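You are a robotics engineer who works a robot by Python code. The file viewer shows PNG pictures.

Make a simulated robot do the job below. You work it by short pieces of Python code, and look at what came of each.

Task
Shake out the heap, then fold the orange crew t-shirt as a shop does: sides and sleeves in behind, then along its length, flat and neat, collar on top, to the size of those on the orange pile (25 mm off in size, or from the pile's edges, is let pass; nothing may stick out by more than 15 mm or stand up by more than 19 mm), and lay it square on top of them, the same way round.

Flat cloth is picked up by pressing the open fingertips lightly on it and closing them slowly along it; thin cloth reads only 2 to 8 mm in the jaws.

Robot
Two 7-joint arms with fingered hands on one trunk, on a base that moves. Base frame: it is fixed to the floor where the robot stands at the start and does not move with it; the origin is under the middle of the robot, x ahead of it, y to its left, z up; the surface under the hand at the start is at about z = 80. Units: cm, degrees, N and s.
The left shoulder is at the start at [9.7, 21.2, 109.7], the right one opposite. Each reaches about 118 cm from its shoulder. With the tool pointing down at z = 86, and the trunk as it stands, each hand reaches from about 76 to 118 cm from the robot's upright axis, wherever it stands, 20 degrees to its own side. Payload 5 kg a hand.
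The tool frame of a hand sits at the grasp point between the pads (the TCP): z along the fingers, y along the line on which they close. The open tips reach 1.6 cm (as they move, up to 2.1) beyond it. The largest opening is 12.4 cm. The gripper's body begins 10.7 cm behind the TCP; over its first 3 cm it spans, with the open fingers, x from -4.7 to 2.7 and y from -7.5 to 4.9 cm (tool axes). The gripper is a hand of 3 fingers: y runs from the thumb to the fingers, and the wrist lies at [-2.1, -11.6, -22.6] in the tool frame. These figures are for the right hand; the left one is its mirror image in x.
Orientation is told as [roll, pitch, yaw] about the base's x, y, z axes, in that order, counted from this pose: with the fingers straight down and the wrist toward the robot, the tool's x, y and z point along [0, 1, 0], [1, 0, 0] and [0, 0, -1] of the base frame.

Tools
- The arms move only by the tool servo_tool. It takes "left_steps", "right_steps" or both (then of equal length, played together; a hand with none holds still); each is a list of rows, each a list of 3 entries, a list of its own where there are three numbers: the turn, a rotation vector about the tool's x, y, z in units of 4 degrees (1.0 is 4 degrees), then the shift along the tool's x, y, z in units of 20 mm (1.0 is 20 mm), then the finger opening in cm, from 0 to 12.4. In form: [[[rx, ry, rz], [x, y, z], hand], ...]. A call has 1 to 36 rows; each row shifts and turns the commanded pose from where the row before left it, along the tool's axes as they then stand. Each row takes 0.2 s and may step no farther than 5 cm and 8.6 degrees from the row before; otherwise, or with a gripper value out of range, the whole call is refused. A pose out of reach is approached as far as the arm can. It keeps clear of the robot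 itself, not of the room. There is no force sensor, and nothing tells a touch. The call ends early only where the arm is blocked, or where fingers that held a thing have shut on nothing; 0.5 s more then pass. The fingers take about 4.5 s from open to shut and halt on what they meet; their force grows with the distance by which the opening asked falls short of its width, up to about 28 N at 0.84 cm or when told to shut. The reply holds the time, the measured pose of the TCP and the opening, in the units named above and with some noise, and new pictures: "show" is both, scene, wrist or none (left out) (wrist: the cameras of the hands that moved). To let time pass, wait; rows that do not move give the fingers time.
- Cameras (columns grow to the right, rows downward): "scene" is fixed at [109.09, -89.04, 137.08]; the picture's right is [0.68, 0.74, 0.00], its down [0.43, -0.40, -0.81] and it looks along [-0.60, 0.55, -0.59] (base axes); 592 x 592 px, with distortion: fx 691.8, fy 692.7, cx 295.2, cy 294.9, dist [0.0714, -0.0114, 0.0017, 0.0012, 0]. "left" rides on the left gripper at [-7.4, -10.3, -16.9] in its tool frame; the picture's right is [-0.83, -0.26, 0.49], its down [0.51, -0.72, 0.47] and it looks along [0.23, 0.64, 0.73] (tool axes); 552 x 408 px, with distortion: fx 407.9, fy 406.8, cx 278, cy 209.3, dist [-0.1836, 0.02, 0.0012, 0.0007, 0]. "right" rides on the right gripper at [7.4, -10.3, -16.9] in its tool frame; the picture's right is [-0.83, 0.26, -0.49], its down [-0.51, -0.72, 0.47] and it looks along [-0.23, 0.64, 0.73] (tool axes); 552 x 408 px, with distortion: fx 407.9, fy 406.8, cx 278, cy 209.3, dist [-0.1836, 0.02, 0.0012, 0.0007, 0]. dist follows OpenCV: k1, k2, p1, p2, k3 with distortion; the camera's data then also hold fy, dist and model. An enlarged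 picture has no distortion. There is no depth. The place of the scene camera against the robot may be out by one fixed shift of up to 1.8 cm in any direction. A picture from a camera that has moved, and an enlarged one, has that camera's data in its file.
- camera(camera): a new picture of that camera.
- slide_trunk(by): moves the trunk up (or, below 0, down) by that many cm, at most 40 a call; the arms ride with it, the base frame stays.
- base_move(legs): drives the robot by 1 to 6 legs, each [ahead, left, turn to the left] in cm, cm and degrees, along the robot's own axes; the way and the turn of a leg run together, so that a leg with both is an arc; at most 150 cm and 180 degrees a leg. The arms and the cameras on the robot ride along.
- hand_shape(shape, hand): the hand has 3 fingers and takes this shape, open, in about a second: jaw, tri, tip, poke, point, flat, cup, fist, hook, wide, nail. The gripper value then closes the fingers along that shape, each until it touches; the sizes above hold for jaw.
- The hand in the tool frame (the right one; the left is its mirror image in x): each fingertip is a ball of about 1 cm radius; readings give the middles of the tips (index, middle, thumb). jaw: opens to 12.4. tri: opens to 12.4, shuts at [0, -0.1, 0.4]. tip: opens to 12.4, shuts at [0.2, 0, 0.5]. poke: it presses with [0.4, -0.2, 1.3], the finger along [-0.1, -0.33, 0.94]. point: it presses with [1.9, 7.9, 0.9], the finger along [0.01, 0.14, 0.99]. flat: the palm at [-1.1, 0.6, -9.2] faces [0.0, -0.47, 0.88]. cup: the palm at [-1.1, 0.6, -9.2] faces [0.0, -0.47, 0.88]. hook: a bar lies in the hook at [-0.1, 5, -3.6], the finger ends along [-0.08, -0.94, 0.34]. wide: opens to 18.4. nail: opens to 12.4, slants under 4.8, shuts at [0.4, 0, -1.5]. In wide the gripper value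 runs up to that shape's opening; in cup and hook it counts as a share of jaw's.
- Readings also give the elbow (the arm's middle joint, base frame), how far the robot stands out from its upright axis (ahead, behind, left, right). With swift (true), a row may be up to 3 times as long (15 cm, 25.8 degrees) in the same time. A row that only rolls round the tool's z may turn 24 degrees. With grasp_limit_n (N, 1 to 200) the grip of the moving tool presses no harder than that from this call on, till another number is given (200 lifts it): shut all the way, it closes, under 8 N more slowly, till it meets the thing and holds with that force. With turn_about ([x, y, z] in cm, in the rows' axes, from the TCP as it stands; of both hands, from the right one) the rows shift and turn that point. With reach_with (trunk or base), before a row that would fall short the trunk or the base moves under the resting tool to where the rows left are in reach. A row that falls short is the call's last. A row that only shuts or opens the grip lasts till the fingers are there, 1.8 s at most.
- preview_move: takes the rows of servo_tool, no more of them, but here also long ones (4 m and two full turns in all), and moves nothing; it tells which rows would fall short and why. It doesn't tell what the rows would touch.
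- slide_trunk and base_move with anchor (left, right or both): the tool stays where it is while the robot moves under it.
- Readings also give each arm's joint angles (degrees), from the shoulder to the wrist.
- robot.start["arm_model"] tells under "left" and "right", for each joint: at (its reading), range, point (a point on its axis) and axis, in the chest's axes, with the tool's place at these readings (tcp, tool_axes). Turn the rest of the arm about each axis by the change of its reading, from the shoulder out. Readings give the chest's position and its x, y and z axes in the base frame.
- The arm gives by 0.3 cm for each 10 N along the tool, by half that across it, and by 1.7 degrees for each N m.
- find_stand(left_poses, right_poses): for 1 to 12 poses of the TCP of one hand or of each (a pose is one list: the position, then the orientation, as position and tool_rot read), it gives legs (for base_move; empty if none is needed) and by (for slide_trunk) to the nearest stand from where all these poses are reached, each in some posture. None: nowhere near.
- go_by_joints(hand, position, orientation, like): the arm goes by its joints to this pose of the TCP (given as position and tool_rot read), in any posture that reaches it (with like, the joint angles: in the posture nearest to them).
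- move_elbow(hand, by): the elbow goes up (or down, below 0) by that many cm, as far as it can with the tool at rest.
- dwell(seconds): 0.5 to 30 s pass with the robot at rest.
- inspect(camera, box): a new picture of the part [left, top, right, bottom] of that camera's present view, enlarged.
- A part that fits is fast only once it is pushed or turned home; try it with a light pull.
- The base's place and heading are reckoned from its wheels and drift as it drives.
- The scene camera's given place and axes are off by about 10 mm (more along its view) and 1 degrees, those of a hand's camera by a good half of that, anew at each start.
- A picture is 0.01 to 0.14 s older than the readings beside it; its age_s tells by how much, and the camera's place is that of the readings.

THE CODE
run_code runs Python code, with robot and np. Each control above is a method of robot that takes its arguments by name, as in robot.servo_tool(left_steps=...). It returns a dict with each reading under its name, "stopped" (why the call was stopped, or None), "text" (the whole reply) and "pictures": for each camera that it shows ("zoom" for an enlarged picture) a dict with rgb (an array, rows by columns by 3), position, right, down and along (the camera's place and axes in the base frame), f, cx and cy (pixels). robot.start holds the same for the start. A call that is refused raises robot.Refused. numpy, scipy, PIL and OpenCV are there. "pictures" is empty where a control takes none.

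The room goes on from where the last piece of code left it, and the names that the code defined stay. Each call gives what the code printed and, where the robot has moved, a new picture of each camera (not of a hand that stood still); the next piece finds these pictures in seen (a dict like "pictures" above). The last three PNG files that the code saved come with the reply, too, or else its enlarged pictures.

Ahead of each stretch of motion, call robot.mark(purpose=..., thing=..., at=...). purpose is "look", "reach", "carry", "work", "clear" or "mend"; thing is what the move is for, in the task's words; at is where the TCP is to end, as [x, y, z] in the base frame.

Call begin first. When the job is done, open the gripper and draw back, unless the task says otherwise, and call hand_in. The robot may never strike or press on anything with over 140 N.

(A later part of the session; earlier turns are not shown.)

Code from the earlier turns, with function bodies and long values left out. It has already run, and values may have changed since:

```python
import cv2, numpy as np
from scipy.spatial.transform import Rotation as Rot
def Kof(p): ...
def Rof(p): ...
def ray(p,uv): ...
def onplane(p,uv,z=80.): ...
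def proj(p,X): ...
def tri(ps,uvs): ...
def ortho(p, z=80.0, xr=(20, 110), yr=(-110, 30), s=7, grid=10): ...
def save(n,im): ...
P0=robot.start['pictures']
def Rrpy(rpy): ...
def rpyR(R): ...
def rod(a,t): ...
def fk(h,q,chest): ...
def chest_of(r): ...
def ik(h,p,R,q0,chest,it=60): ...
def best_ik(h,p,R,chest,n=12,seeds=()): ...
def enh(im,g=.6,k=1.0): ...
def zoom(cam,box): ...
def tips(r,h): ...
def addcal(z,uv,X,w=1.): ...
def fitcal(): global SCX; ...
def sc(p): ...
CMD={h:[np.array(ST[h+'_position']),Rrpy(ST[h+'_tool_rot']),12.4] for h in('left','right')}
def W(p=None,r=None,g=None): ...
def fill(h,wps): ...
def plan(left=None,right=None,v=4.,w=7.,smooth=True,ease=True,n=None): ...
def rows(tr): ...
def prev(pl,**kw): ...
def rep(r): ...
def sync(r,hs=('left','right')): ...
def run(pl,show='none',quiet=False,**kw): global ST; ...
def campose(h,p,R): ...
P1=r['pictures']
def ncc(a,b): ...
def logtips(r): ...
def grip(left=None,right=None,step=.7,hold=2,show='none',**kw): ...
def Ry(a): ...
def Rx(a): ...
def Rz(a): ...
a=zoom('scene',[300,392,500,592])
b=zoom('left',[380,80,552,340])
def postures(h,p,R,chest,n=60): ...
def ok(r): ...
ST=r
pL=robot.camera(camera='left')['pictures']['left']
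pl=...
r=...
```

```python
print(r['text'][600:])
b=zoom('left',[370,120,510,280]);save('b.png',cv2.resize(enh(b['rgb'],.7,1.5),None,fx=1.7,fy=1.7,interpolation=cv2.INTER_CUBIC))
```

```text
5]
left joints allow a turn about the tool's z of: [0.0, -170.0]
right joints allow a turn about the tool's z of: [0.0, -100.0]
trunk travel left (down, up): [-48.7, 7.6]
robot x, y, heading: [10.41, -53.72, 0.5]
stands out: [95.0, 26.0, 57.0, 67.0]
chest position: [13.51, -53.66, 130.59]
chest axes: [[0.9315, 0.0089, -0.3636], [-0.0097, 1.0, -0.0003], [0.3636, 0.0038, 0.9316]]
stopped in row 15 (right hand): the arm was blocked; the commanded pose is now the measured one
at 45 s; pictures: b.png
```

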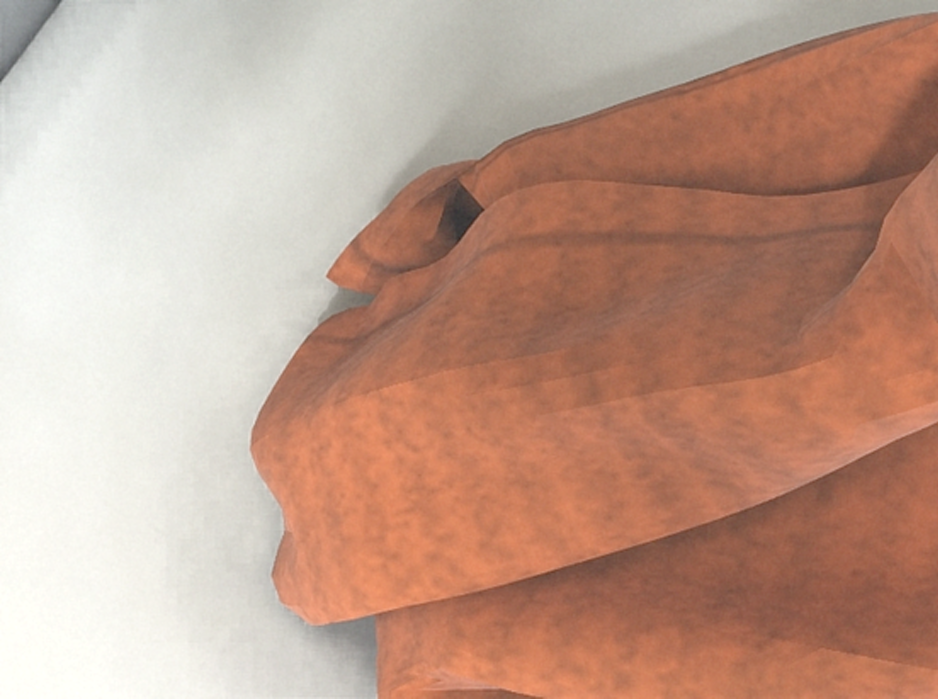

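```python
CH=chest_of(ST)
def branch_best(h,p,R,chest,n=50):
    o={}
    for m,q,e in postures(h,p,R,chest,n):
        if q[1]<90 and e[2]>95:
            k='A' if q[5]>0 else 'B'
            if k not in o:o[k]=(int(m),q.round(0).astype(int).tolist(),e.round(0).astype(int).tolist())
    return o
for h,p,r in(('left',[107,-60,82],[0,0,0]),('left',[107,-60,82],[0,0,-45]),('left',[90,-35,165],[0,-60,0]),('left',[110,-90,150],[0,-60,-30]),('left',[110,-30,83],[0,-10,0]),('left',[110,-30,83],[0,0,-70]),('left',[62,-30,82],[0,0,0]),('left',[62,-30,82],[0,0,-70]),
             ('right',[90,-85,165],Ry(-60)@Rrpy([0,0,70])),('right',[62,-95,150],[0,-30,20]),('right',[62,-30,83],[0,0,30]),('right',[62,-90,82],[0,0,0]),('right',[62,-90,82],[0,0,70]),('right',[110,-90,82],[0,0,0]),('right',[100,-90,82],[0,0,70])):
    R=r if np.ndim(r)==2 else Rrpy(r)
    print(h,p,rpyR(R).round(0),branch_best(h,p,R,CH))
```

```text
left [107, -60, 82] [0. 0. 0.] {'A': (27, [93, 4, -89, 45, -133, 52, -125], [61, -32, 115]), 'B': (26, [91, 4, -81, 45, 42, -54, 52], [60, -32, 113])}
left [107, -60, 82] [  0.   0. -45.] {'B': (25, [91, 3, -76, 31, 84, -44, -25], [60, -33, 114]), 'A': (5, [107, -3, -142, 31, -18, 30, 139], [62, -37, 123])}
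left [90, -35, 165] [  0. -60.   0.] {'B': (36, [134, 48, -72, 106, 32, -66, 62], [47, 1, 144]), 'A': (10, [159, 48, -105, 106, -144, 56, -100], [39, 1, 155])}
left [110, -90, 150] [  0. -60. -30.] {'B': (13, [129, -9, -94, 43, 19, -22, 86], [60, -43, 144]), 'A': (2, [127, -9, -89, 43, -162, 23, -99], [60, -43, 143])}
left [110, -30, 83] [  0. -10.   0.] {'B': (53, [90, 30, -85, 58, 43, -37, 48], [55, -11, 115]), 'A': (33, [100, 30, -105, 58, -130, 31, -121], [57, -12, 120])}
left [110, -30, 83] [  0.   0. -70.] {}
left [62, -30, 82] [0. 0. 0.] {'B': (11, [108, 63, -127, 133, 17, -61, 97], [39, 9, 126]), 'A': (2, [85, 67, -101, 133, -161, 65, -94], [34, 10, 120])}
left [62, -30, 82] [  0.   0. -70.] {'B': (25, [58, 68, -61, 118, 83, -46, -32], [28, 11, 114]), 'A': (19, [114, 67, -128, 118, -87, 24, 149], [36, 10, 128])}
right [90, -85, 165] [-58. -17.  80.] {'A': (43, [118, 47, -36, 84, -95, 72, 125], [49, -108, 137]), 'B': (43, [127, 53, -53, 84, 94, -63, -55], [45, -111, 140])}
right [62, -95, 150] [  0. -30.  20.] {'B': (24, [-29, 89, 101, 120, 100, -69, 17], [18, -123, 132]), 'A': (10, [75, 73, 9, 120, -90, 87, -161], [29, -121, 125])}
right [62, -30, 83] [ 0.  0. 30.] {'B': (32, [81, 13, -92, 111, 24, -79, 71], [56, -82, 106]), 'A': (18, [111, 4, -121, 111, -145, 62, -78], [64, -75, 128])}
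right [62, -90, 82] [0. 0. 0.] {'B': (15, [14, 73, -21, 129, 28, -56, 56], [17, -120, 114]), 'A': (7, [62, 82, -75, 129, -157, 49, -107], [23, -122, 123])}
right [62, -90, 82] [ 0.  0. 70.] {'B': (32, [22, 67, -16, 112, 92, -59, -53], [20, -119, 110]), 'A': (32, [17, 54, -2, 112, -97, 73, 127], [17, -113, 102])}
right [110, -90, 82] [0. 0. 0.] {'B': (40, [81, 28, -51, 43, 50, -49, 10], [54, -95, 110]), 'A': (14, [96, -8, 96, 43, 123, 46, 130], [62, -71, 117])}
right [100, -90, 82] [ 0.  0. 70.] {'A': (30, [100, 33, -112, 33, -31, 61, 90], [57, -97, 120]), 'B': (30, [78, 21, -10, 33, 57, -85, -84], [55, -91, 108])}
at 45 s; pictures: none, as the robot has not moved
```

```python
def jpath(h,q0,q1,chest,n=10):
    for s in np.linspace(0,1,n+1):
        p,R,pts,_=fk(h,np.array(q0)*(1-s)+np.array(q1)*s,chest);print(round(s,2),p.round(0),rpyR(R).round(0),'elb',pts[3].round(0))
tgt=np.array([105,-55,97.]);qL,e,_=ik('left',tgt,Rrpy([0,0,-10]),[91,15,-75,55,50,-55,40],CH);print(qL.round(),e)
jpath('left',ST['left_joint angles'],qL,CH)
prev(plan(right=[W([88,-80,106],Ry(-15)@Rrpy([0,0,60])),W([88,-88,101],Ry(-15)@Rrpy([0,0,60]))],v=2.5))
```

```text
[ 96.  17. -76.  65.  50. -63.  41.] 0.03447120329328411
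0.0 [ 97. -40. 107.] [ -0.  -0. -29.] elb [ 54.  -6. 119.]
0.1 [ 96. -51. 111.] [-33.  -2. -18.] elb [ 55.  -8. 118.]
0.2 [ 97. -59. 118.] [-65.   9.  -8.] elb [ 56.  -9. 118.]
0.3 [ 99. -62. 126.] [-99.  28. -10.] elb [ 56. -11. 118.]
0.4 [104. -61. 131.] [-142.   44.  -28.] elb [ 57. -12. 118.]
0.5 [111. -57. 132.] [164.  43. -60.] elb [ 58. -14. 118.]
0.6 [115. -53. 128.] [122.  25. -77.] elb [ 58. -15. 118.]
0.7 [118. -51. 120.] [ 90.   2. -75.] elb [ 59. -17. 118.]
0.8 [116. -50. 111.] [ 58. -14. -59.] elb [ 60. -19. 118.]
0.9 [112. -52. 103.] [ 25. -15. -34.] elb [ 60. -20. 118.]
1.0 [105. -55.  97.] [ -0.  -0. -10.] elb [ 61. -22. 119.]
rows 9 | every row is in reach
right fingertips at the last pose, as now bent (base frame): [[88.3, -86.5, 100.5], [89.9, -88.1, 101.2], [87.8, -88.6, 100.7]]
at 45 s; pictures: scene, left
```

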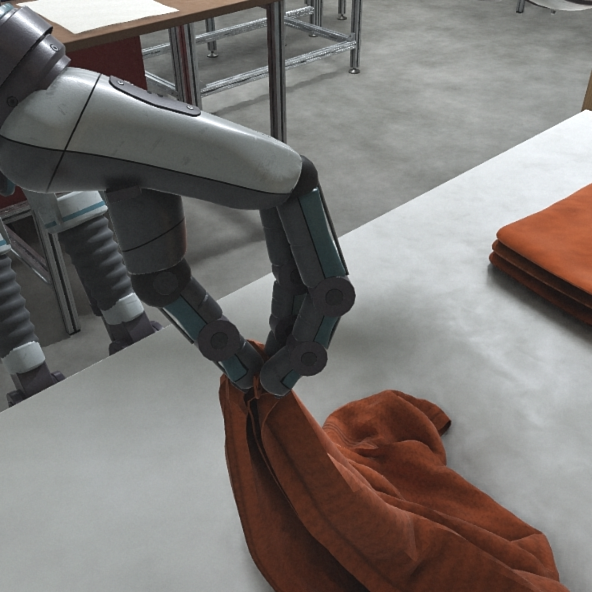

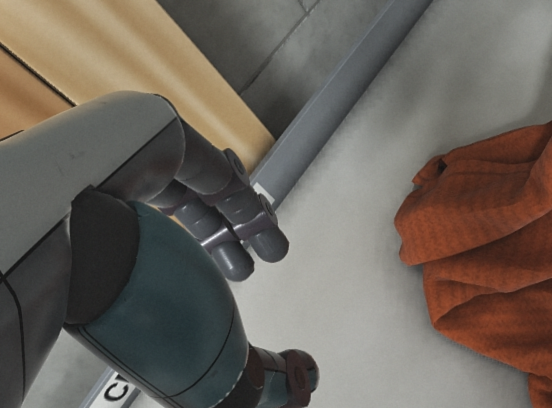

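```python
pl=plan(right=[W([88,-80,106],Ry(-15)@Rrpy([0,0,60])),W([88,-87,101],Ry(-15)@Rrpy([0,0,60]))],v=2.5)
robot.mark(purpose='reach',thing='second hem corner of the orange t-shirt',at=[105,-55,97])
r=run(pl)
try:
    r=robot.go_by_joints(hand='left',position=[105,-55,97],orientation=[0,0,-10],like=[float(a) for a in qL]);ST=r;rep(r);sync(r,['left'])
except robot.Refused as e: print('refused',e)
```

```text
OFF right 17.6 2.6
time: 46.8
left_position: [97.03, -39.52, 107.23]
left_tool_rot: [-0.5, -0.6, -29.3]
left_finger_gap: 4.93
left_shape: jaw
left_fingertips: [[-0.81, 3.41, 0.5], [1.5, 3.48, 0.54], [0.01, -3.56, 0.43]]
left_joint angles: [92.7, 36.1, -60.7, 85.3, -115.3, 69.5, -166.8]
left_elbow: [53.89, -6.3, 118.61]
right_position: [88.32, -71.71, 109.71]
right_tool_rot: [-15.1, -7.6, 62.7]
right_finger_gap: 0.22
right_shape: jaw
right_fingertips: [[0.75, 1.33, 0.5], [-1.51, 0.77, 0.37], [0.03, -0.74, 0.17]]
right_joint angles: [-46.4, 125.8, 60.6, 102.8, -77.4, 29.6, 156.5]
right_elbow: [45.11, -111.41, 139.8]
right joints allow a turn about the tool's z of: [0.0, -110.0]
trunk travel left (down, up): [-48
t 46.8 stopped stopped in row 4 (right hand): the arm was blocked; the commanded pose is now the measured one base [10.04, -53.65, 0.5] chest [13.68, -52.9, 130.57]
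  left [97.03, -39.52, 107.23] [-0.5, -0.6, -29.3] gap 4.93 q [92.7, 36.1, -60.7, 85.3, -115.3, 69.5, -166.8] elb [53.89, -6.3, 118.61]
  right [88.32, -71.71, 109.71] [-15.1, -7.6, 62.7] gap 0.22 q [-46.4, 125.8, 60.6, 102.8, -77.4, 29.6, 156.5] elb [45.11, -111.41, 139.8]
t 53.5 stopped None base [10.04, -53.64, 0.5] chest [13.59, -52.97, 130.57]
  left [104.97, -54.98, 96.99] [-0.2, -0.3, -10.1] gap 4.93 q [97.7, 16.2, -78.4, 64.7, 50.9, -61.9, 42.0] elb [60.8, -21.81, 119.5]
  right [88.28, -71.61, 109.83] [-15.2, -7.6, 62.7] gap 0.22 q [-46.3, 126.0, 60.5, 102.8, -77.5, 29.5, 156.8] elb [45.19, -111.3, 139.9]
at 54 s; pictures: scene, right, left
```

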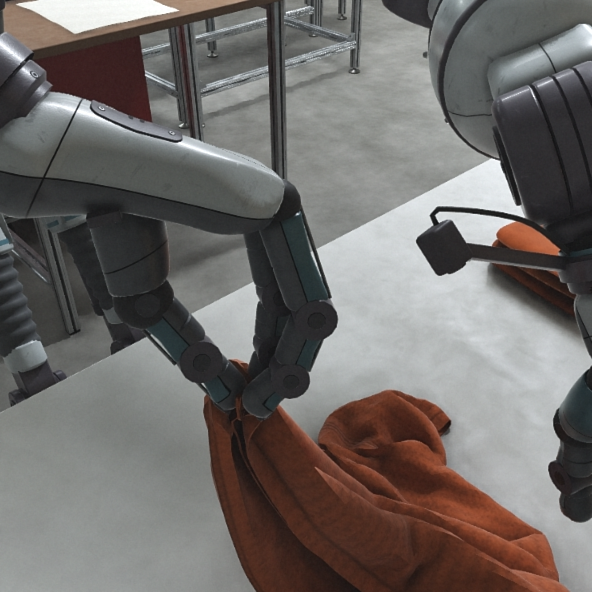

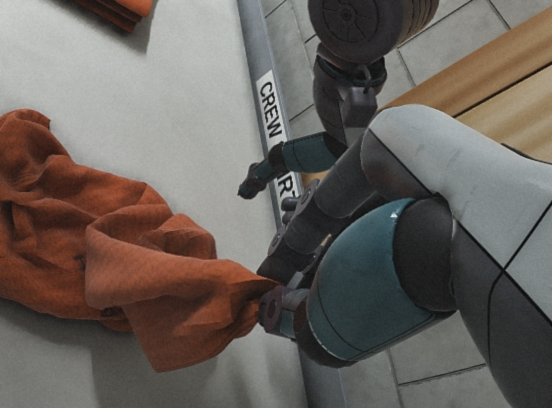

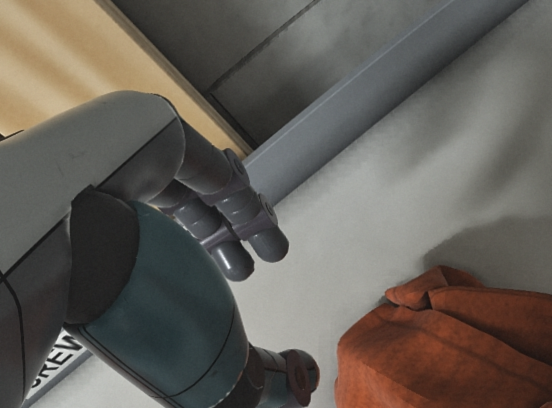

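```python
CH=chest_of(ST)
T=np.array([[45,-120,140],[45,-120,95],[75,-120,125]])
res=[]
Rc=CMD['left'][1]
for yaw in range(-130,-30,10):
  for pit in range(-70,1,10):
    for rol in range(-60,31,10):
      R=Rrpy([rol,pit,yaw]);p=np.array([100,-50,103.])
      u=proj(campose('left',p,R),T)
      if (u[:,0]>300).all() and (u[:,0]<540).all() and (u[:,1]>15).all() and (u[:,1]<395).all() or ((u[:,0]>30).all() and (u[:,0]<540).all() and (u[:,1]>10).all() and (u[:,1]<90).all()):
          q,e,_=ik('left',p,R,ST['left_joint angles'],CH)
          if e<.2:res.append((round(np.degrees(Rot.from_matrix(R@Rc.T).magnitude())),rol,pit,yaw,q.round().tolist(),u.round().tolist()))
for a in sorted(res)[:6]:print(a)
```

```text
at 54 s; pictures: none, as the robot has not moved
```

```python
def freeL(u): return ((u[:,0]>300)&(u[:,0]<545)&(u[:,1]>10)&(u[:,1]<400))|((u[:,0]>10)&(u[:,0]<545)&(u[:,1]>8)&(u[:,1]<85))|((u[:,0]>200)&(u[:,0]<545)&(u[:,1]>8)&(u[:,1]<135))
T=np.array([[45,-120,140],[45,-120,105]])
res=[]
for p in ([100,-50,103.],[90,-40,110.],[75,-35,115.]):
 for yaw in range(-150,-10,10):
  for pit in range(-80,31,10):
    for rol in range(-90,61,10):
      R=Rrpy([rol,pit,yaw])
      u=proj(campose('left',p,R),T)
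      if freeL(u).all():
          q,e,_=ik('left',np.array(p),R,ST['left_joint angles'],CH)
          if e<.2:res.append((round(np.degrees(Rot.from_matrix(R@Rc.T).magnitude())+np.linalg.norm(p-CMD['left'][0])),p,rol,pit,yaw,q.round().tolist(),u.round().tolist()))
for a in sorted(res)[:8]:print(a)
```

```text
(107, [90, -40, 110.0], -40, -40, -60, [80.0, 34.0, -46.0, 63.0, 138.0, -77.0, -51.0], [[532.0, 51.0], [535.0, 199.0]])
(108, [90, -40, 110.0], -50, -30, -60, [85.0, 30.0, -49.0, 54.0, 136.0, -87.0, -41.0], [[521.0, 65.0], [491.0, 205.0]])
(109, [90, -40, 110.0], -40, -30, -70, [88.0, 29.0, -51.0, 52.0, 134.0, -90.0, -48.0], [[480.0, 12.0], [469.0, 155.0]])
(109, [90, -40, 110.0], -30, -40, -70, [82.0, 34.0, -48.0, 62.0, 137.0, -80.0, -57.0], [[490.0, 13.0], [512.0, 158.0]])
(110, [90, -40, 110.0], -60, -20, -60, [88.0, 25.0, -50.0, 44.0, 135.0, -96.0, -32.0], [[517.0, 83.0], [455.0, 210.0]])
(110, [90, -40, 110.0], -50, -20, -70, [92.0, 24.0, -54.0, 41.0, 131.0, -101.0, -40.0], [[481.0, 15.0], [438.0, 151.0]])
(111, [75, -35, 115.0], -50, -20, -50, [76.0, 56.0, -48.0, 95.0, 137.0, -67.0, -20.0], [[541.0, 53.0], [490.0, 193.0]])
(112, [90, -40, 110.0], -70, -20, -50, [83.0, 27.0, -45.0, 49.0, 138.0, -90.0, -24.0], [[538.0, 158.0], [462.0, 276.0]])
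at 54 s; pictures: none, as the robot has not moved
```

```python
b2=zoom('left',[340,245,500,365]);save('b.png',cv2.resize(enh(b2['rgb'],.7,1.5),None,fx=1.7,fy=1.7,interpolation=cv2.INTER_CUBIC))
save('a.png',ortho(b2,81,(98,114),(-72,-50),35,2))
```

```text
at 54 s; pictures: b.png, a.png
```

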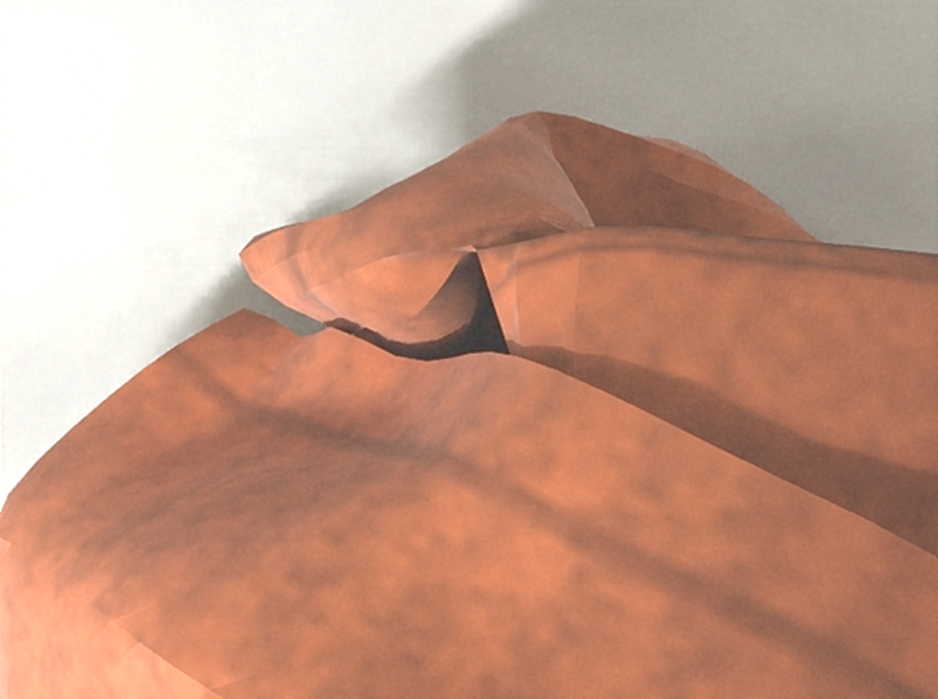

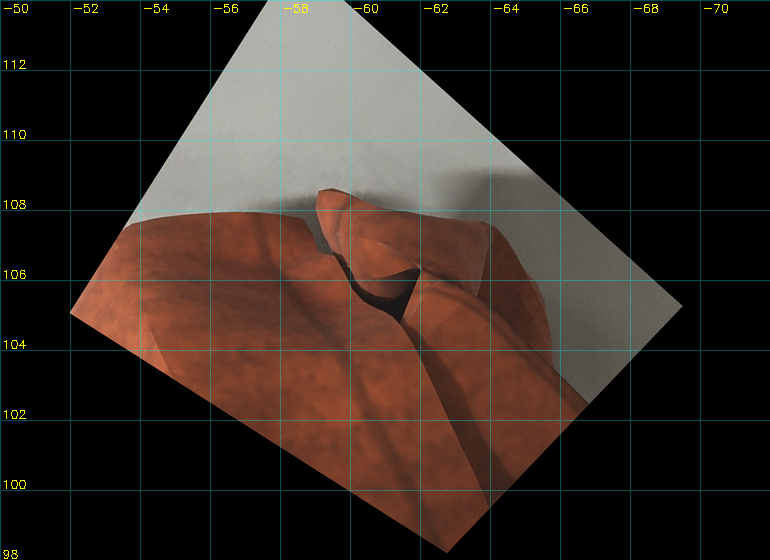

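```python
for n,u,v in(('corner',(244,310),(328,317)),('armpit',(472,248),(460,180)),('sleeve tip',(241,255),(328,277)),('stitch end',(175,358),(305,347)),('edge kink',(325,326),(385,288)),('edge2',(510,355),(484,210))):
    X,e=tri([b2,b],[np.array(u)/1.7,np.array(v)/1.7]);print(n,X.round(1),np.round(e,2))
save('a.png',np.hstack([ortho(b2,82.5,(98,112),(-68,-50),30,2),ortho(b,82.5,(98,112),(-68,-50),30,2)]))
```

```text
corner [107.3 -58.7  82.2] [0.11 0.11]
armpit [104.1 -61.7  86.7] [0. 0.]
sleeve tip [107.3 -59.2  83.6] [0.04 0.04]
stitch end [107.2 -57.4  82.6] [0.09 0.09]
edge kink [105.7 -59.6  83.5] [0.03 0.03]
edge2 [102.9 -61.2  86.6] [0.16 0.16]
at 54 s; pictures: a.png
```

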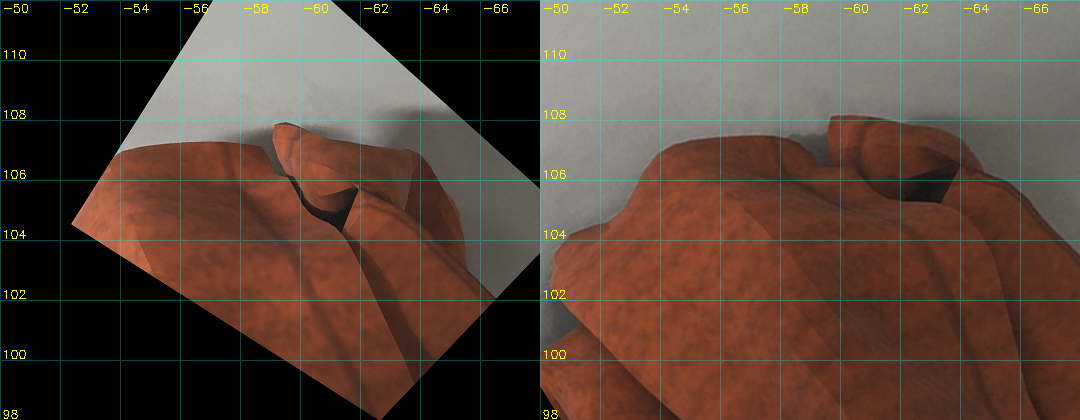

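```python
pl=plan(left=[W([107.4,-56.2,88],[0,0,0],3.4),W([107.1,-56.2,81.6],[0,0,0],3.2)],v=2.5)
if ok(prev(pl)):
    robot.mark(purpose='reach',thing='second hem corner of the orange t-shirt',at=[107.1,-56.2,81.6])
    r=run(pl,show='wrist')
    save('a.png',enh(zoom('left',[200,200,440,408])['rgb'],.7,1.4))
    if not r['stopped']:
        r=grip(left=0,step=.6,show='wrist')
        save('b.png',enh(zoom('left',[200,200,440,408])['rgb'],.7,1.4))
```

```text
rows 7 | every row is in reach
left fingertips at the last pose, as now bent (base frame): [[110.5, -56.9, 81.1], [110.6, -54.6, 81.1], [103.5, -56.2, 81.2]]
t 55.4 stopped None base [10.05, -53.64, 0.6] chest [13.57, -52.98, 130.61]
  left [107.13, -56.25, 81.96] [-0.2, 0.5, 0.1] gap 3.28 q [89.9, 6.6, -80.2, 46.7, 41.8, -54.2, 50.4] elb [60.01, -29.8, 113.0]
  right [88.26, -71.61, 109.78] [-15.1, -7.6, 62.7] gap 0.22 q [-46.4, 126.0, 60.5, 102.8, -77.5, 29.5, 156.8] elb [45.19, -111.3, 139.9]
t 58.6 stopped None base [10.05, -53.64, 0.5] chest [13.58, -52.98, 130.6]
  left [107.09, -56.31, 81.73] [-0.2, 0.3, 0.2] gap 0.54 q [89.8, 6.7, -80.3, 46.8, 41.5, -54.1, 50.7] elb [60.0, -29.79, 112.81]
  right [88.26, -71.6, 109.77] [-15.1, -7.6, 62.7] gap 0.22 q [-46.4, 126.0, 60.4, 102.8, -77.5, 29.5, 156.8] elb [45.19, -111.3, 139.9]
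at 59 s; pictures: scene, left, a.png, b.png
```

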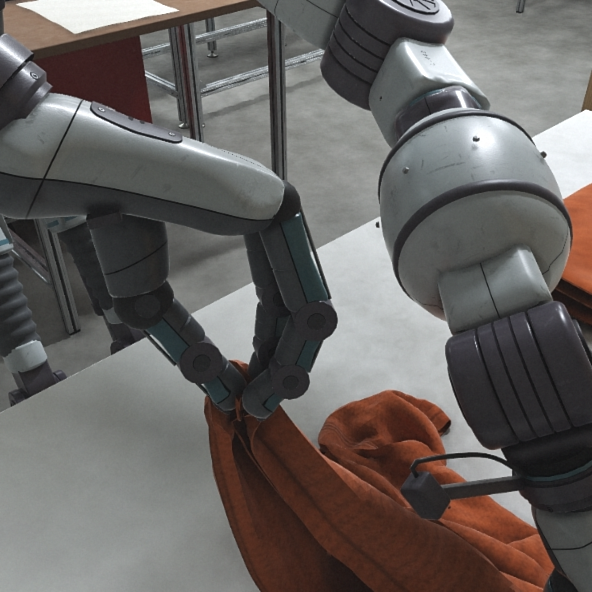

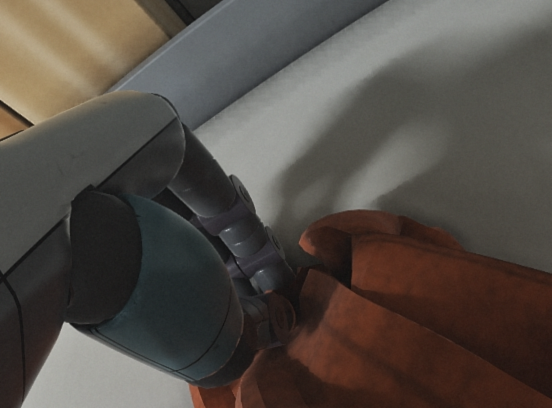

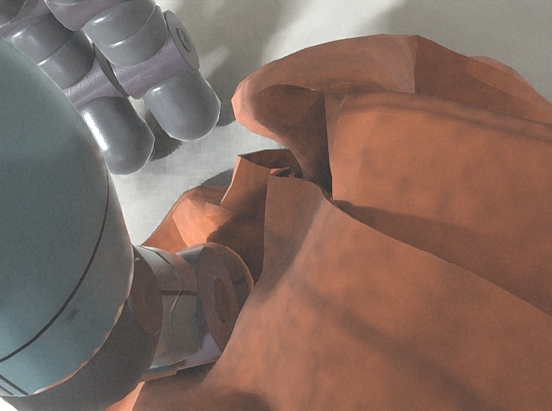

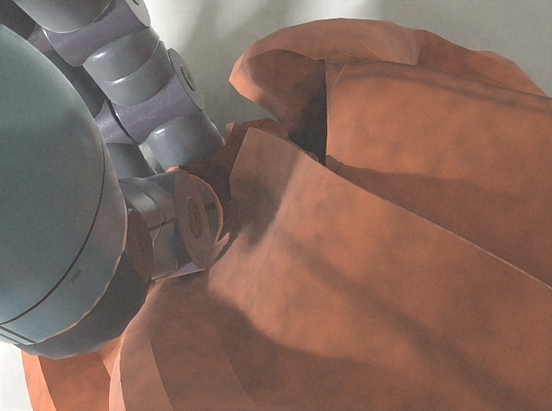

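```python
pl=plan(left=[W([105,-53,90],[0,-3,-3]),W([97,-45,103],[-22,-20,-32]),W([90,-38,112],[-50,-32,-62])],v=3.2)
if ok(prev(pl)):
    robot.mark(purpose='work',thing='lift the second hem corner of the orange t-shirt',at=[90,-38,112])
    r=run(pl,show='both')
    print(proj(r['pictures']['left'],[[45,-120,140],[45,-111,140],[48,-107,80],[109,-89,137]]).round())
```

```text
rows 17 | every row is in reach
left fingertips at the last pose, as now bent (base frame): [[89.9, -39.2, 112.9], [91.4, -38.9, 111.4], [89.9, -37.7, 111.7]]
t 63.2 stopped None base [10.04, -53.64, 0.5] chest [13.58, -52.99, 130.53]
  left [90.15, -38.12, 112.21] [-50.3, -31.8, -61.5] gap 0.43 q [86.5, 29.8, -48.2, 50.8, 138.3, -90.5, -42.0] elb [54.79, -10.41, 113.99]
  right [88.27, -71.59, 109.78] [-15.2, -7.7, 62.7] gap 0.22 q [-46.2, 126.0, 60.4, 102.8, -77.5, 29.5, 156.8] elb [45.31, -111.21, 139.8]
[[502.  80.]
 [518.  76.]
 [457. 327.]
 [212.  19.]]
at 63 s; pictures: scene, left
```

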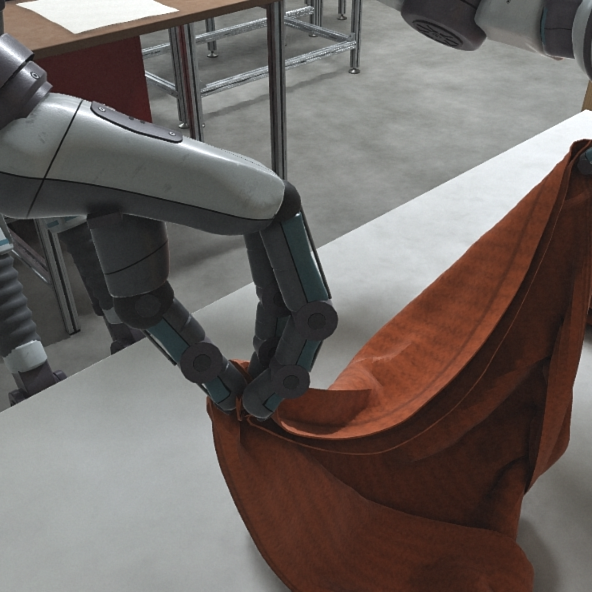

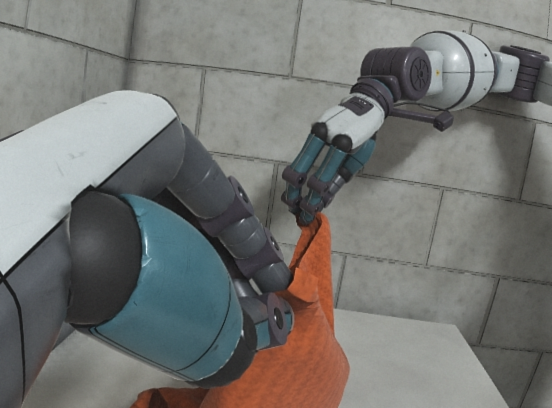

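```python
PW=r['pictures']['left']
def orthoX(p,x,yr,zr,s=5):
    H=int((zr[1]-zr[0])*s);Wd=int((yr[1]-yr[0])*s)
    Z,Y=np.meshgrid(zr[1]-(np.arange(H)+.5)/s,yr[1]-(np.arange(Wd)+.5)/s,indexing='ij')
    uv=proj(p,np.c_[np.full(Z.size,x),Y.ravel(),Z.ravel()]).astype(np.float32)
    im=cv2.remap(np.ascontiguousarray(p['rgb']),uv[:,0].reshape(H,Wd),uv[:,1].reshape(H,Wd),cv2.INTER_LINEAR)
    for z in range(zr[0],zr[1],10):cv2.putText(im,str(z),(2,int((zr[1]-z)*s)),0,.4,(255,255,0),1)
    for y in range(yr[0],yr[1],20):cv2.putText(im,str(y),(int((yr[1]-y)*s),10),0,.4,(255,255,0),1)
    return im
save('a.png',np.vstack([orthoX(p,135,(-140,60),(60,125),4) for p in(P0['left'],P1['left'],pL,P0['right'])]))
rr=ray(PW,[(134,5),(128,85)]);print(PW['position'],rr,[ (PW['position']+a*(x-PW['position'][0])/a[0]).round(0) for a in rr[:1] for x in(130,135,140,145)])
print(onplane(PW,[(457,325),(340,309)],80).round(1))
```

```text
[ 89.08 -18.86 120.78] [[ 0.43277898 -0.87387129  0.22147531]
 [ 0.43609837 -0.8988901   0.04260046]] [array([ 130., -101.,  142.]), array([ 135., -112.,  144.]), array([ 140., -122.,  147.]), array([ 145., -132.,  149.])]
[[  47.7 -108.2   80. ]
 [  76.6 -108.1   80. ]]
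at 63 s; pictures: a.png
```

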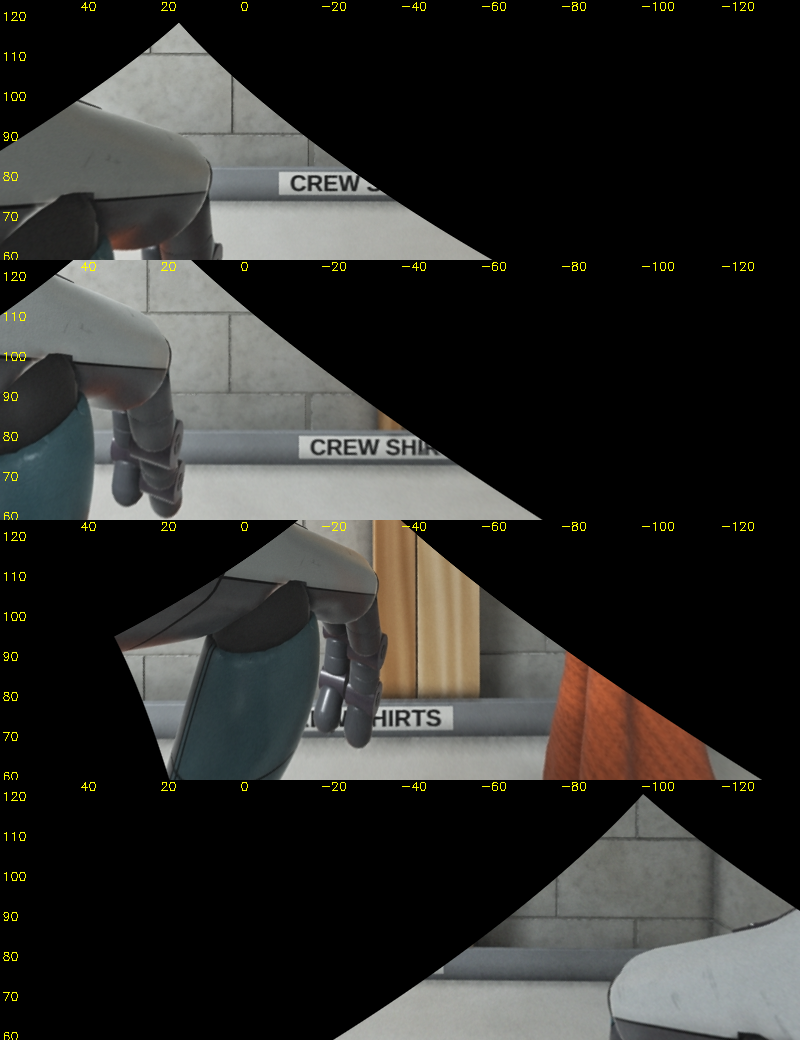

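```python
robot.mark(purpose='mend',thing='step away from the wall with the orange t-shirt in both hands',at=[81,-79,110])
r=robot.base_move(legs=[[0.7,19.0,-20.5]]);ST=r;rep(r);sync(r);CH=chest_of(r);print(r['stands out'])
# study the change of posture for the right arm
for p,R in (([64,-84,122],Ry(-30)@Rrpy([0,0,20])),([62,-86,135],Rz(-10)@Ry(-40)@Rrpy([0,0,20])),([64,-84,122],Ry(-15)@Rrpy([0,0,30]))):
    print(p,rpyR(R).round())
    for m,q,e in sorted(postures('right',p,R,CH,120),key=lambda a:abs(a[1][1]-90))[:8]:print('  ',int(m),q.round(0),e.round(0))
```

```text
t 65.4 stopped stopped in leg 1: the robot was blocked; the commanded pose is now the measured one base [10.06, -52.05, -1.1] chest [13.62, -52.01, 130.55]
  left [90.59, -39.4, 112.33] [-50.2, -31.7, -63.2] gap 0.43 q [86.5, 29.9, -48.1, 50.9, 138.3, -90.4, -42.0] elb [56.08, -10.31, 113.99]
  right [87.72, -72.85, 109.71] [-15.1, -7.9, 60.9] gap 0.22 q [-46.2, 125.9, 60.4, 102.8, -77.6, 29.4, 157.0] elb [43.6, -110.79, 139.82]
[94.0, 26.0, 52.0, 67.0]
[64, -84, 122] [-11. -28.  23.]
[62, -86, 135] [-16. -37.  15.]
[64, -84, 122] [ -8. -13.  31.]
   7 [-48.  90.  88. 137.  81. -57.  20.] [  18. -121.  131.]
   7 [-53.  90.  93. 137.  81. -57.  20.] [  18. -121.  131.]
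   7 [-53.  90.  93. 137.  81. -57.  20.] [  18. -121.  131.]
   7 [-48.  90.  88. 137.  81. -57.  20.] [  18. -121.  131.]
   7 [ -47.   90.   87.  137.  -99.   57. -160.] [  18. -121.  131.]
   7 [-55.  90.  95. 137.  81. -57.  20.] [  18. -121.  131.]
   7 [ 142.   90. -102.  137.   81.  -57.   20.] [  18. -121.  131.]
   4 [ -62.   90.  102.  137.  -99.   57. -160.] [  18. -121.  131.]
at 65 s; pictures: scene, right, left
```

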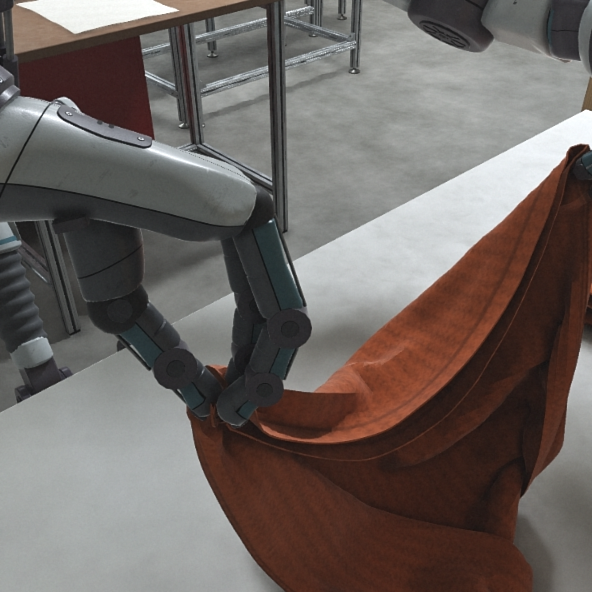

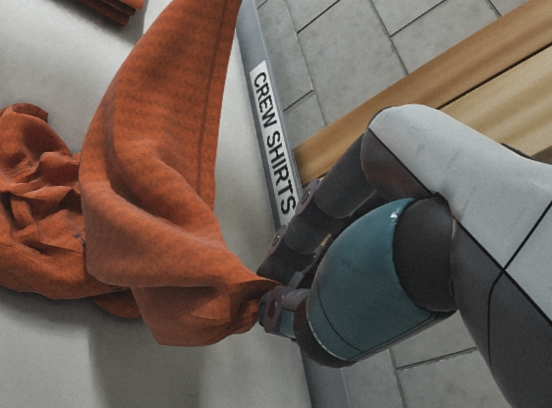

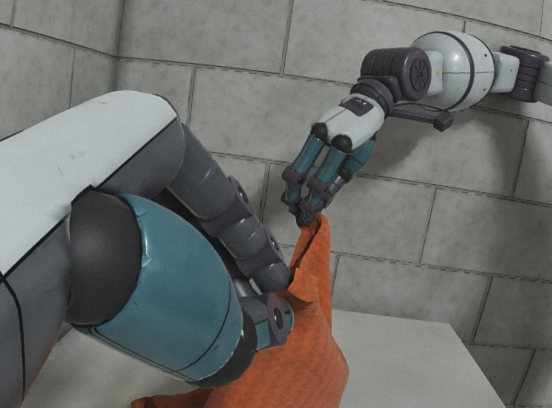

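```python
r=robot.base_move(legs=[[0,14,0]]);ST=r;rep(r);sync(r);CH=chest_of(r);print(r['stands out'])
```

```text
t 69.7 stopped None base [10.31, -37.9, -0.8] chest [14.06, -37.76, 130.54]
  left [90.99, -25.1, 112.25] [-50.3, -31.7, -63.1] gap 0.43 q [86.5, 29.9, -48.1, 50.9, 138.3, -90.4, -41.9] elb [56.39, 3.89, 113.91]
  right [88.12, -58.53, 109.63] [-15.1, -7.7, 60.9] gap 0.22 q [-46.1, 126.0, 60.3, 102.9, -77.7, 29.4, 157.0] elb [43.91, -96.59, 139.89]
[94.0, 26.0, 52.0, 67.0]
at 70 s; pictures: scene, right, left
```

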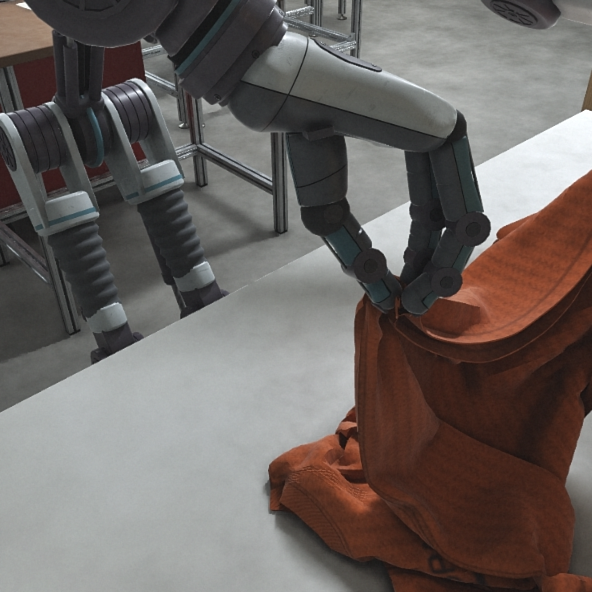

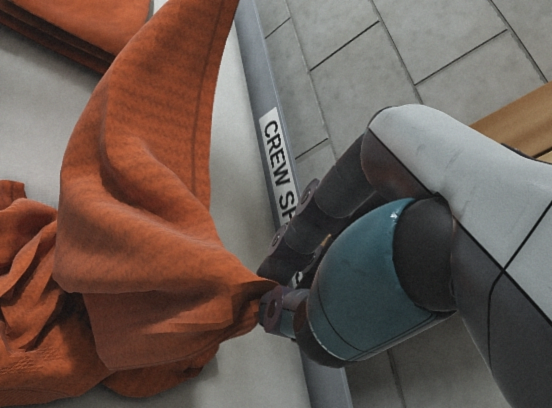

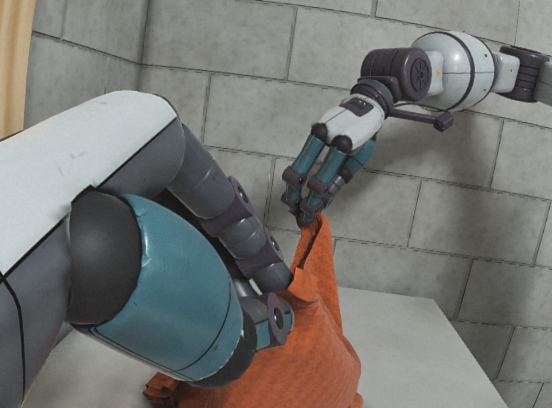

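```python
r=robot.base_move(legs=[[3.0,4.2,-19.2]]);ST=r;rep(r);sync(r);CH=chest_of(r);print(r['stands out'])
q=np.array(r['right_joint angles'])
for p,R in (([64,-82,122],Ry(-30)@Rrpy([0,0,20])),([66,-84,125],Rz(-20)@Ry(-30)@Rrpy([0,0,45])),([64,-86,135],Rz(-20)@Ry(-45)@Rrpy([0,0,45]))):
    print(p,rpyR(R).round())
    L=[a for a in postures('right',p,R,CH,200) if a[1][5]<0]
    for m,qq,e in sorted(L,key=lambda a:a[2][2])[::max(1,len(L)//10)]:print('  ',int(m),qq.round(0),e.round(0))
```

```text
t 73.1 stopped None base [13.84, -34.2, -20.4] chest [17.38, -35.73, 130.53]
  left [94.18, -49.32, 112.31] [-50.2, -31.5, -82.7] gap 0.43 q [86.5, 29.9, -48.1, 50.9, 138.3, -90.5, -41.9] elb [71.41, -10.2, 114.02]
  right [80.38, -79.92, 109.64] [-15.0, -8.0, 41.5] gap 0.22 q [-46.2, 125.9, 60.4, 102.8, -77.6, 29.4, 156.9] elb [26.22, -101.01, 139.78]
[94.0, 26.0, 52.0, 68.0]
[64, -82, 122] [-11. -28.  23.]
   8 [  56.   15.   19.  130.   54. -106.  -21.] [ 34. -79.  94.]
   14 [ 54.  23.  16. 130.  59. -99. -17.] [ 30. -84.  95.]
   14 [ 55.  75. -17. 130.  75. -47.   6.] [   5. -103.  121.]
   4 [-61.  95.  92. 130.  76. -33.  12.] [   3. -103.  131.]
   14 [126.  85. -96. 130.  76. -32.  12.] [   3. -103.  131.]
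   14 [ 148.   84. -119.  130.   76.  -30.   13.] [   2. -103.  133.]
   14 [  7. 106.  15. 130.  73. -18.  22.] [   2. -101.  143.]
   14 [ 13. 119.   3. 130.  34.  -5.  67.] [  4. -98. 153.]
   14 [ 13. 123.   0. 130. -19.  -4. 122.] [  5. -96. 155.]
   2 [ 13. 131.  -4. 130. -64. -10. 170.] [  7. -93. 160.]
   2 [ 163.  -21.  135.  130.  -64.  -88. -146.] [ 45. -53. 164.]
[66, -84, 125] [-22. -21.  29.]
   2 [  64.   15.   15.  126.   48. -112.  -31.] [ 38. -80.  98.]
   8 [  62.   22.   12.  126.   53. -106.  -26.] [ 34. -85.  99.]
   17 [ 62.  61. -13. 126.  70. -69.  -6.] [  15. -101.  114.]
   17 [ 73.  72. -29. 126.  74. -58.  -2.] [  10. -104.  122.]
   2 [-64. 100. 101. 126.  77. -44.   2.] [   7. -104.  131.]
   5 [-61. 100.  97. 126.  77. -44.   3.] [   7. -104.  132.]
   17 [ 141.   80. -106.  126.   78.  -40.    4.] [   6. -104.  135.]
   9 [ 160.   78. -128.  126.   78.  -35.    6.] [   5. -103.  138.]
   17 [  6. 113.  20. 126.  79. -21.  12.] [   5. -100.  148.]
   17 [ 12. 130.   4. 126.  52.  -4.  47.] [  7. -93. 160.]
   12 [ 13. 135.   1. 126. -44.  -3. 145.] [  8. -91. 163.]
   2 [ 13. 139.  -1. 126. -67.  -7. 170.] [  9. -89. 165.]
[64, -86, 135] [-35. -30.  35.]
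   9 [  69.   20.   18.  129.   53. -105.  -32.] [ 39. -85. 102.]
   15 [ 65.  31.  13. 129.  59. -95. -25.] [ 32. -90. 103.]
   15 [ 66.  74. -13. 129.  73. -52.  -6.] [   7. -103.  122.]
   15 [ 77.  81. -28. 129.  74. -45.  -3.] [   4. -104.  127.]
   2 [-64.  95. 109. 129.  74. -39.  -0.] [   2. -103.  132.]
   9 [-56.  95. 101. 129.  74. -38.   0.] [   2. -103.  132.]
   15 [ 149.   85. -106.  129.   74.  -36.    1.] [   1. -103.  134.]
   15 [  5.  98.  36. 129.  74. -31.   4.] [   0. -102.  137.]
   15 [ 28. 120.   1. 129.  48.  -8.  41.] [ -2. -95. 154.]
   15 [ 27. 130.  -4. 129. -38.  -6. 131.] [ -1. -91. 160.]
   2 [ 25. 142. -10. 129. -70. -18. 170.] [  3. -84. 167.]
at 73 s; pictures: scene, right, left
```

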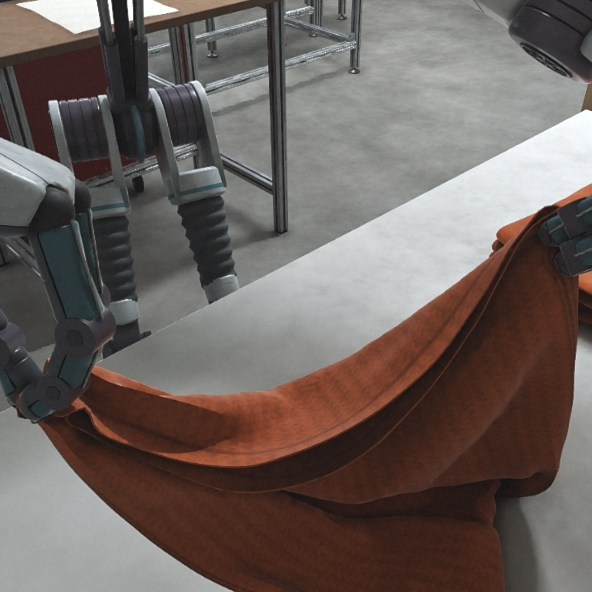

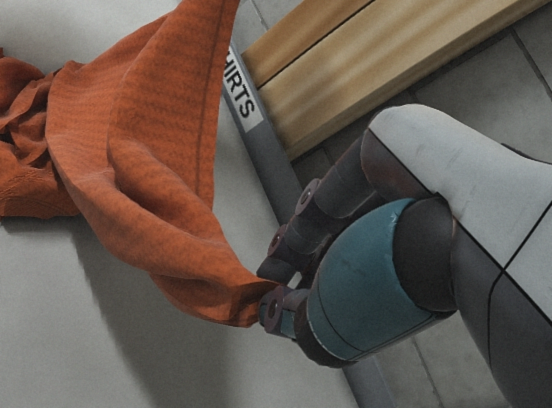

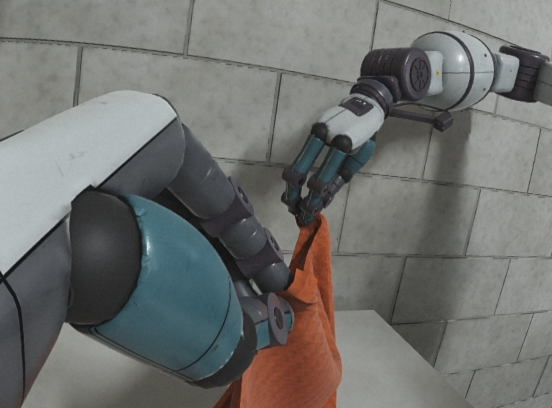

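```python
def jstat(h,q0,q1,chest,other):
    P=[];E=[];Wr=[];A=[]
    for s in np.linspace(0,1,21):
        p,R,pts,_=fk(h,np.array(q0)*(1-s)+np.array(q1)*s,chest);P.append(p);E.append(pts[3]);Wr.append(pts[5]);A.append(R)
    P=np.array(P);d=P[-1]-P[0];d/=np.linalg.norm(d);dev=np.linalg.norm((P-P[0])-np.outer((P-P[0])@d,d),axis=1).max()
    return dict(dev=round(dev,1),len=round(np.linalg.norm(np.diff(P,axis=0),axis=1).sum()),miny=P[:,1].min().round(),minz=P[:,2].min().round(),elby=np.array(E)[:,1].min().round(),wry=np.array(Wr)[:,1].min().round(),far=np.linalg.norm(P-other,axis=1).max().round())
res=[]
for x in(70,76,82):
 for y in(-84,-78,-72):
  for z in(120,130):
   for pit in(-30,-50):
    for yaw in(20,45):
      R=Rz(-20)@Ry(pit)@Rrpy([0,0,yaw])
      for s0 in([62,61,-13,120,70,-69,-6],[90,60,-50,110,85,-50,-6],[45,70,0,115,70,-60,-6]):
        qq,e,pts=ik('right',np.array([x,y,z],float),R,s0,CH)
        if e<.2:
            s=jstat('right',q,qq,CH,CMD['left'][0]);res.append((s['len'],[x,y,z],pit,yaw,qq.round().tolist(),s))
res.sort(key=lambda a:a[0])
for a in res[:10]:print(a)
```

```text
(43, [70, -84, 120], -50, 20, [61.0, 74.0, -39.0, 135.0, 9.0, -44.0, 56.0], {'dev': np.float64(11.6), 'len': 43, 'miny': np.float64(-97.0), 'minz': np.float64(110.0), 'elby': np.float64(-103.0), 'wry': np.float64(-98.0), 'far': np.float64(57.0)})
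(46, [70, -84, 120], -50, 45, [71.0, 78.0, -46.0, 130.0, 36.0, -29.0, 18.0], {'dev': np.float64(12.6), 'len': 46, 'miny': np.float64(-99.0), 'minz': np.float64(110.0), 'elby': np.float64(-103.0), 'wry': np.float64(-100.0), 'far': np.float64(58.0)})
(47, [70, -78, 120], -50, 20, [64.0, 67.0, -43.0, 139.0, 8.0, -54.0, 54.0], {'dev': np.float64(19.3), 'len': 47, 'miny': np.float64(-96.0), 'minz': np.float64(110.0), 'elby': np.float64(-102.0), 'wry': np.float64(-98.0), 'far': np.float64(56.0)})
(48, [70, -78, 120], -50, 45, [73.0, 73.0, -48.0, 135.0, 29.0, -38.0, 23.0], {'dev': np.float64(19.8), 'len': 48, 'miny': np.float64(-97.0), 'minz': np.float64(110.0), 'elby': np.float64(-103.0), 'wry': np.float64(-99.0), 'far': np.float64(56.0)})
(52, [70, -84, 130], -50, 20, [78.0, 74.0, -42.0, 134.0, 26.0, -49.0, 47.0], {'dev': np.float64(13.9), 'len': 52, 'miny': np.float64(-99.0), 'minz': np.float64(110.0), 'elby': np.float64(-104.0), 'wry': np.float64(-98.0), 'far': np.float64(61.0)})
(53, [70, -72, 120], -50, 45, [75.0, 66.0, -50.0, 139.0, 24.0, -48.0, 26.0], {'dev': np.float64(24.5), 'len': 53, 'miny': np.float64(-96.0), 'minz': np.float64(110.0), 'elby': np.float64(-103.0), 'wry': np.float64(-98.0), 'far': np.float64(56.0)})
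(54, [76, -84, 120], -50, 20, [66.0, 64.0, -41.0, 128.0, 12.0, -46.0, 47.0], {'dev': np.float64(15.7), 'len': 54, 'miny': np.float64(-103.0), 'minz': np.float64(110.0), 'elby': np.float64(-103.0), 'wry': np.float64(-102.0), 'far': np.float64(61.0)})
(56, [70, -84, 130], -50, 45, [85.0, 76.0, -47.0, 129.0, 54.0, -37.0, 8.0], {'dev': np.float64(15.9), 'len': 56, 'miny': np.float64(-101.0), 'minz': np.float64(110.0), 'elby': np.float64(-104.0), 'wry': np.float64(-100.0), 'far': np.float64(63.0)})
(56, [70, -78, 130], -50, 20, [81.0, 67.0, -44.0, 138.0, 23.0, -59.0, 49.0], {'dev': np.float64(20.7), 'len': 56, 'miny': np.float64(-98.0), 'minz': np.float64(110.0), 'elby': np.float64(-103.0), 'wry': np.float64(-98.0), 'far': np.float64(61.0)})
(57, [76, -84, 120], -50, 45, [75.0, 69.0, -48.0, 123.0, 39.0, -33.0, 11.0], {'dev': np.float64(16.6), 'len': 57, 'miny': np.float64(-104.0), 'minz': np.float64(110.0), 'elby': np.float64(-103.0), 'wry': np.float64(-103.0), 'far': np.float64(63.0)})
at 73 s; pictures: none, as the robot has not moved
```

```python
pl=plan(left=[W([100,-71,120],[0,-40,-32])],v=3.5)
if ok(prev(pl)):
    robot.mark(purpose='work',thing='lift the orange t-shirt by both hem corners',at=[100,-71,120])
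    r=run(pl)
    if not r['stopped']:
        Rg=Rz(-20)@Ry(-50)@Rrpy([0,0,20])
        robot.mark(purpose='work',thing='lift the orange t-shirt by both hem corners',at=[70,-84,120])
        try:
            r=robot.go_by_joints(hand='right',position=[70,-84,120],orientation=[float(a) for a in rpyR(Rg)],like=[61.0,74.0,-39.0,135.0,9.0,-44.0,56.0]);ST=r;rep(r);sync(r,['right'])
        except robot.Refused as e:print('refused',e)
```

```text
rows 13 | every row is in reach
left fingertips at the last pose, as now bent (base frame): [[100.9, -71.4, 120.3], [101.6, -69.5, 120.2], [100.0, -70.1, 119.4]]
t 77.7 stopped None base [13.86, -34.19, -20.5] chest [17.43, -35.75, 130.57]
  left [100.1, -71.03, 120.03] [-0.6, -40.0, -31.6] gap 0.4 q [94.8, 25.8, -67.0, 94.0, 12.5, -58.5, 62.1] elb [73.1, -14.81, 118.48]
  right [80.43, -79.97, 109.63] [-15.0, -7.9, 41.5] gap 0.22 q [-46.3, 126.0, 60.4, 102.8, -77.6, 29.4, 156.9] elb [26.21, -100.99, 139.91]
refused it found no way there; nothing moved
at 78 s; pictures: scene, left
```

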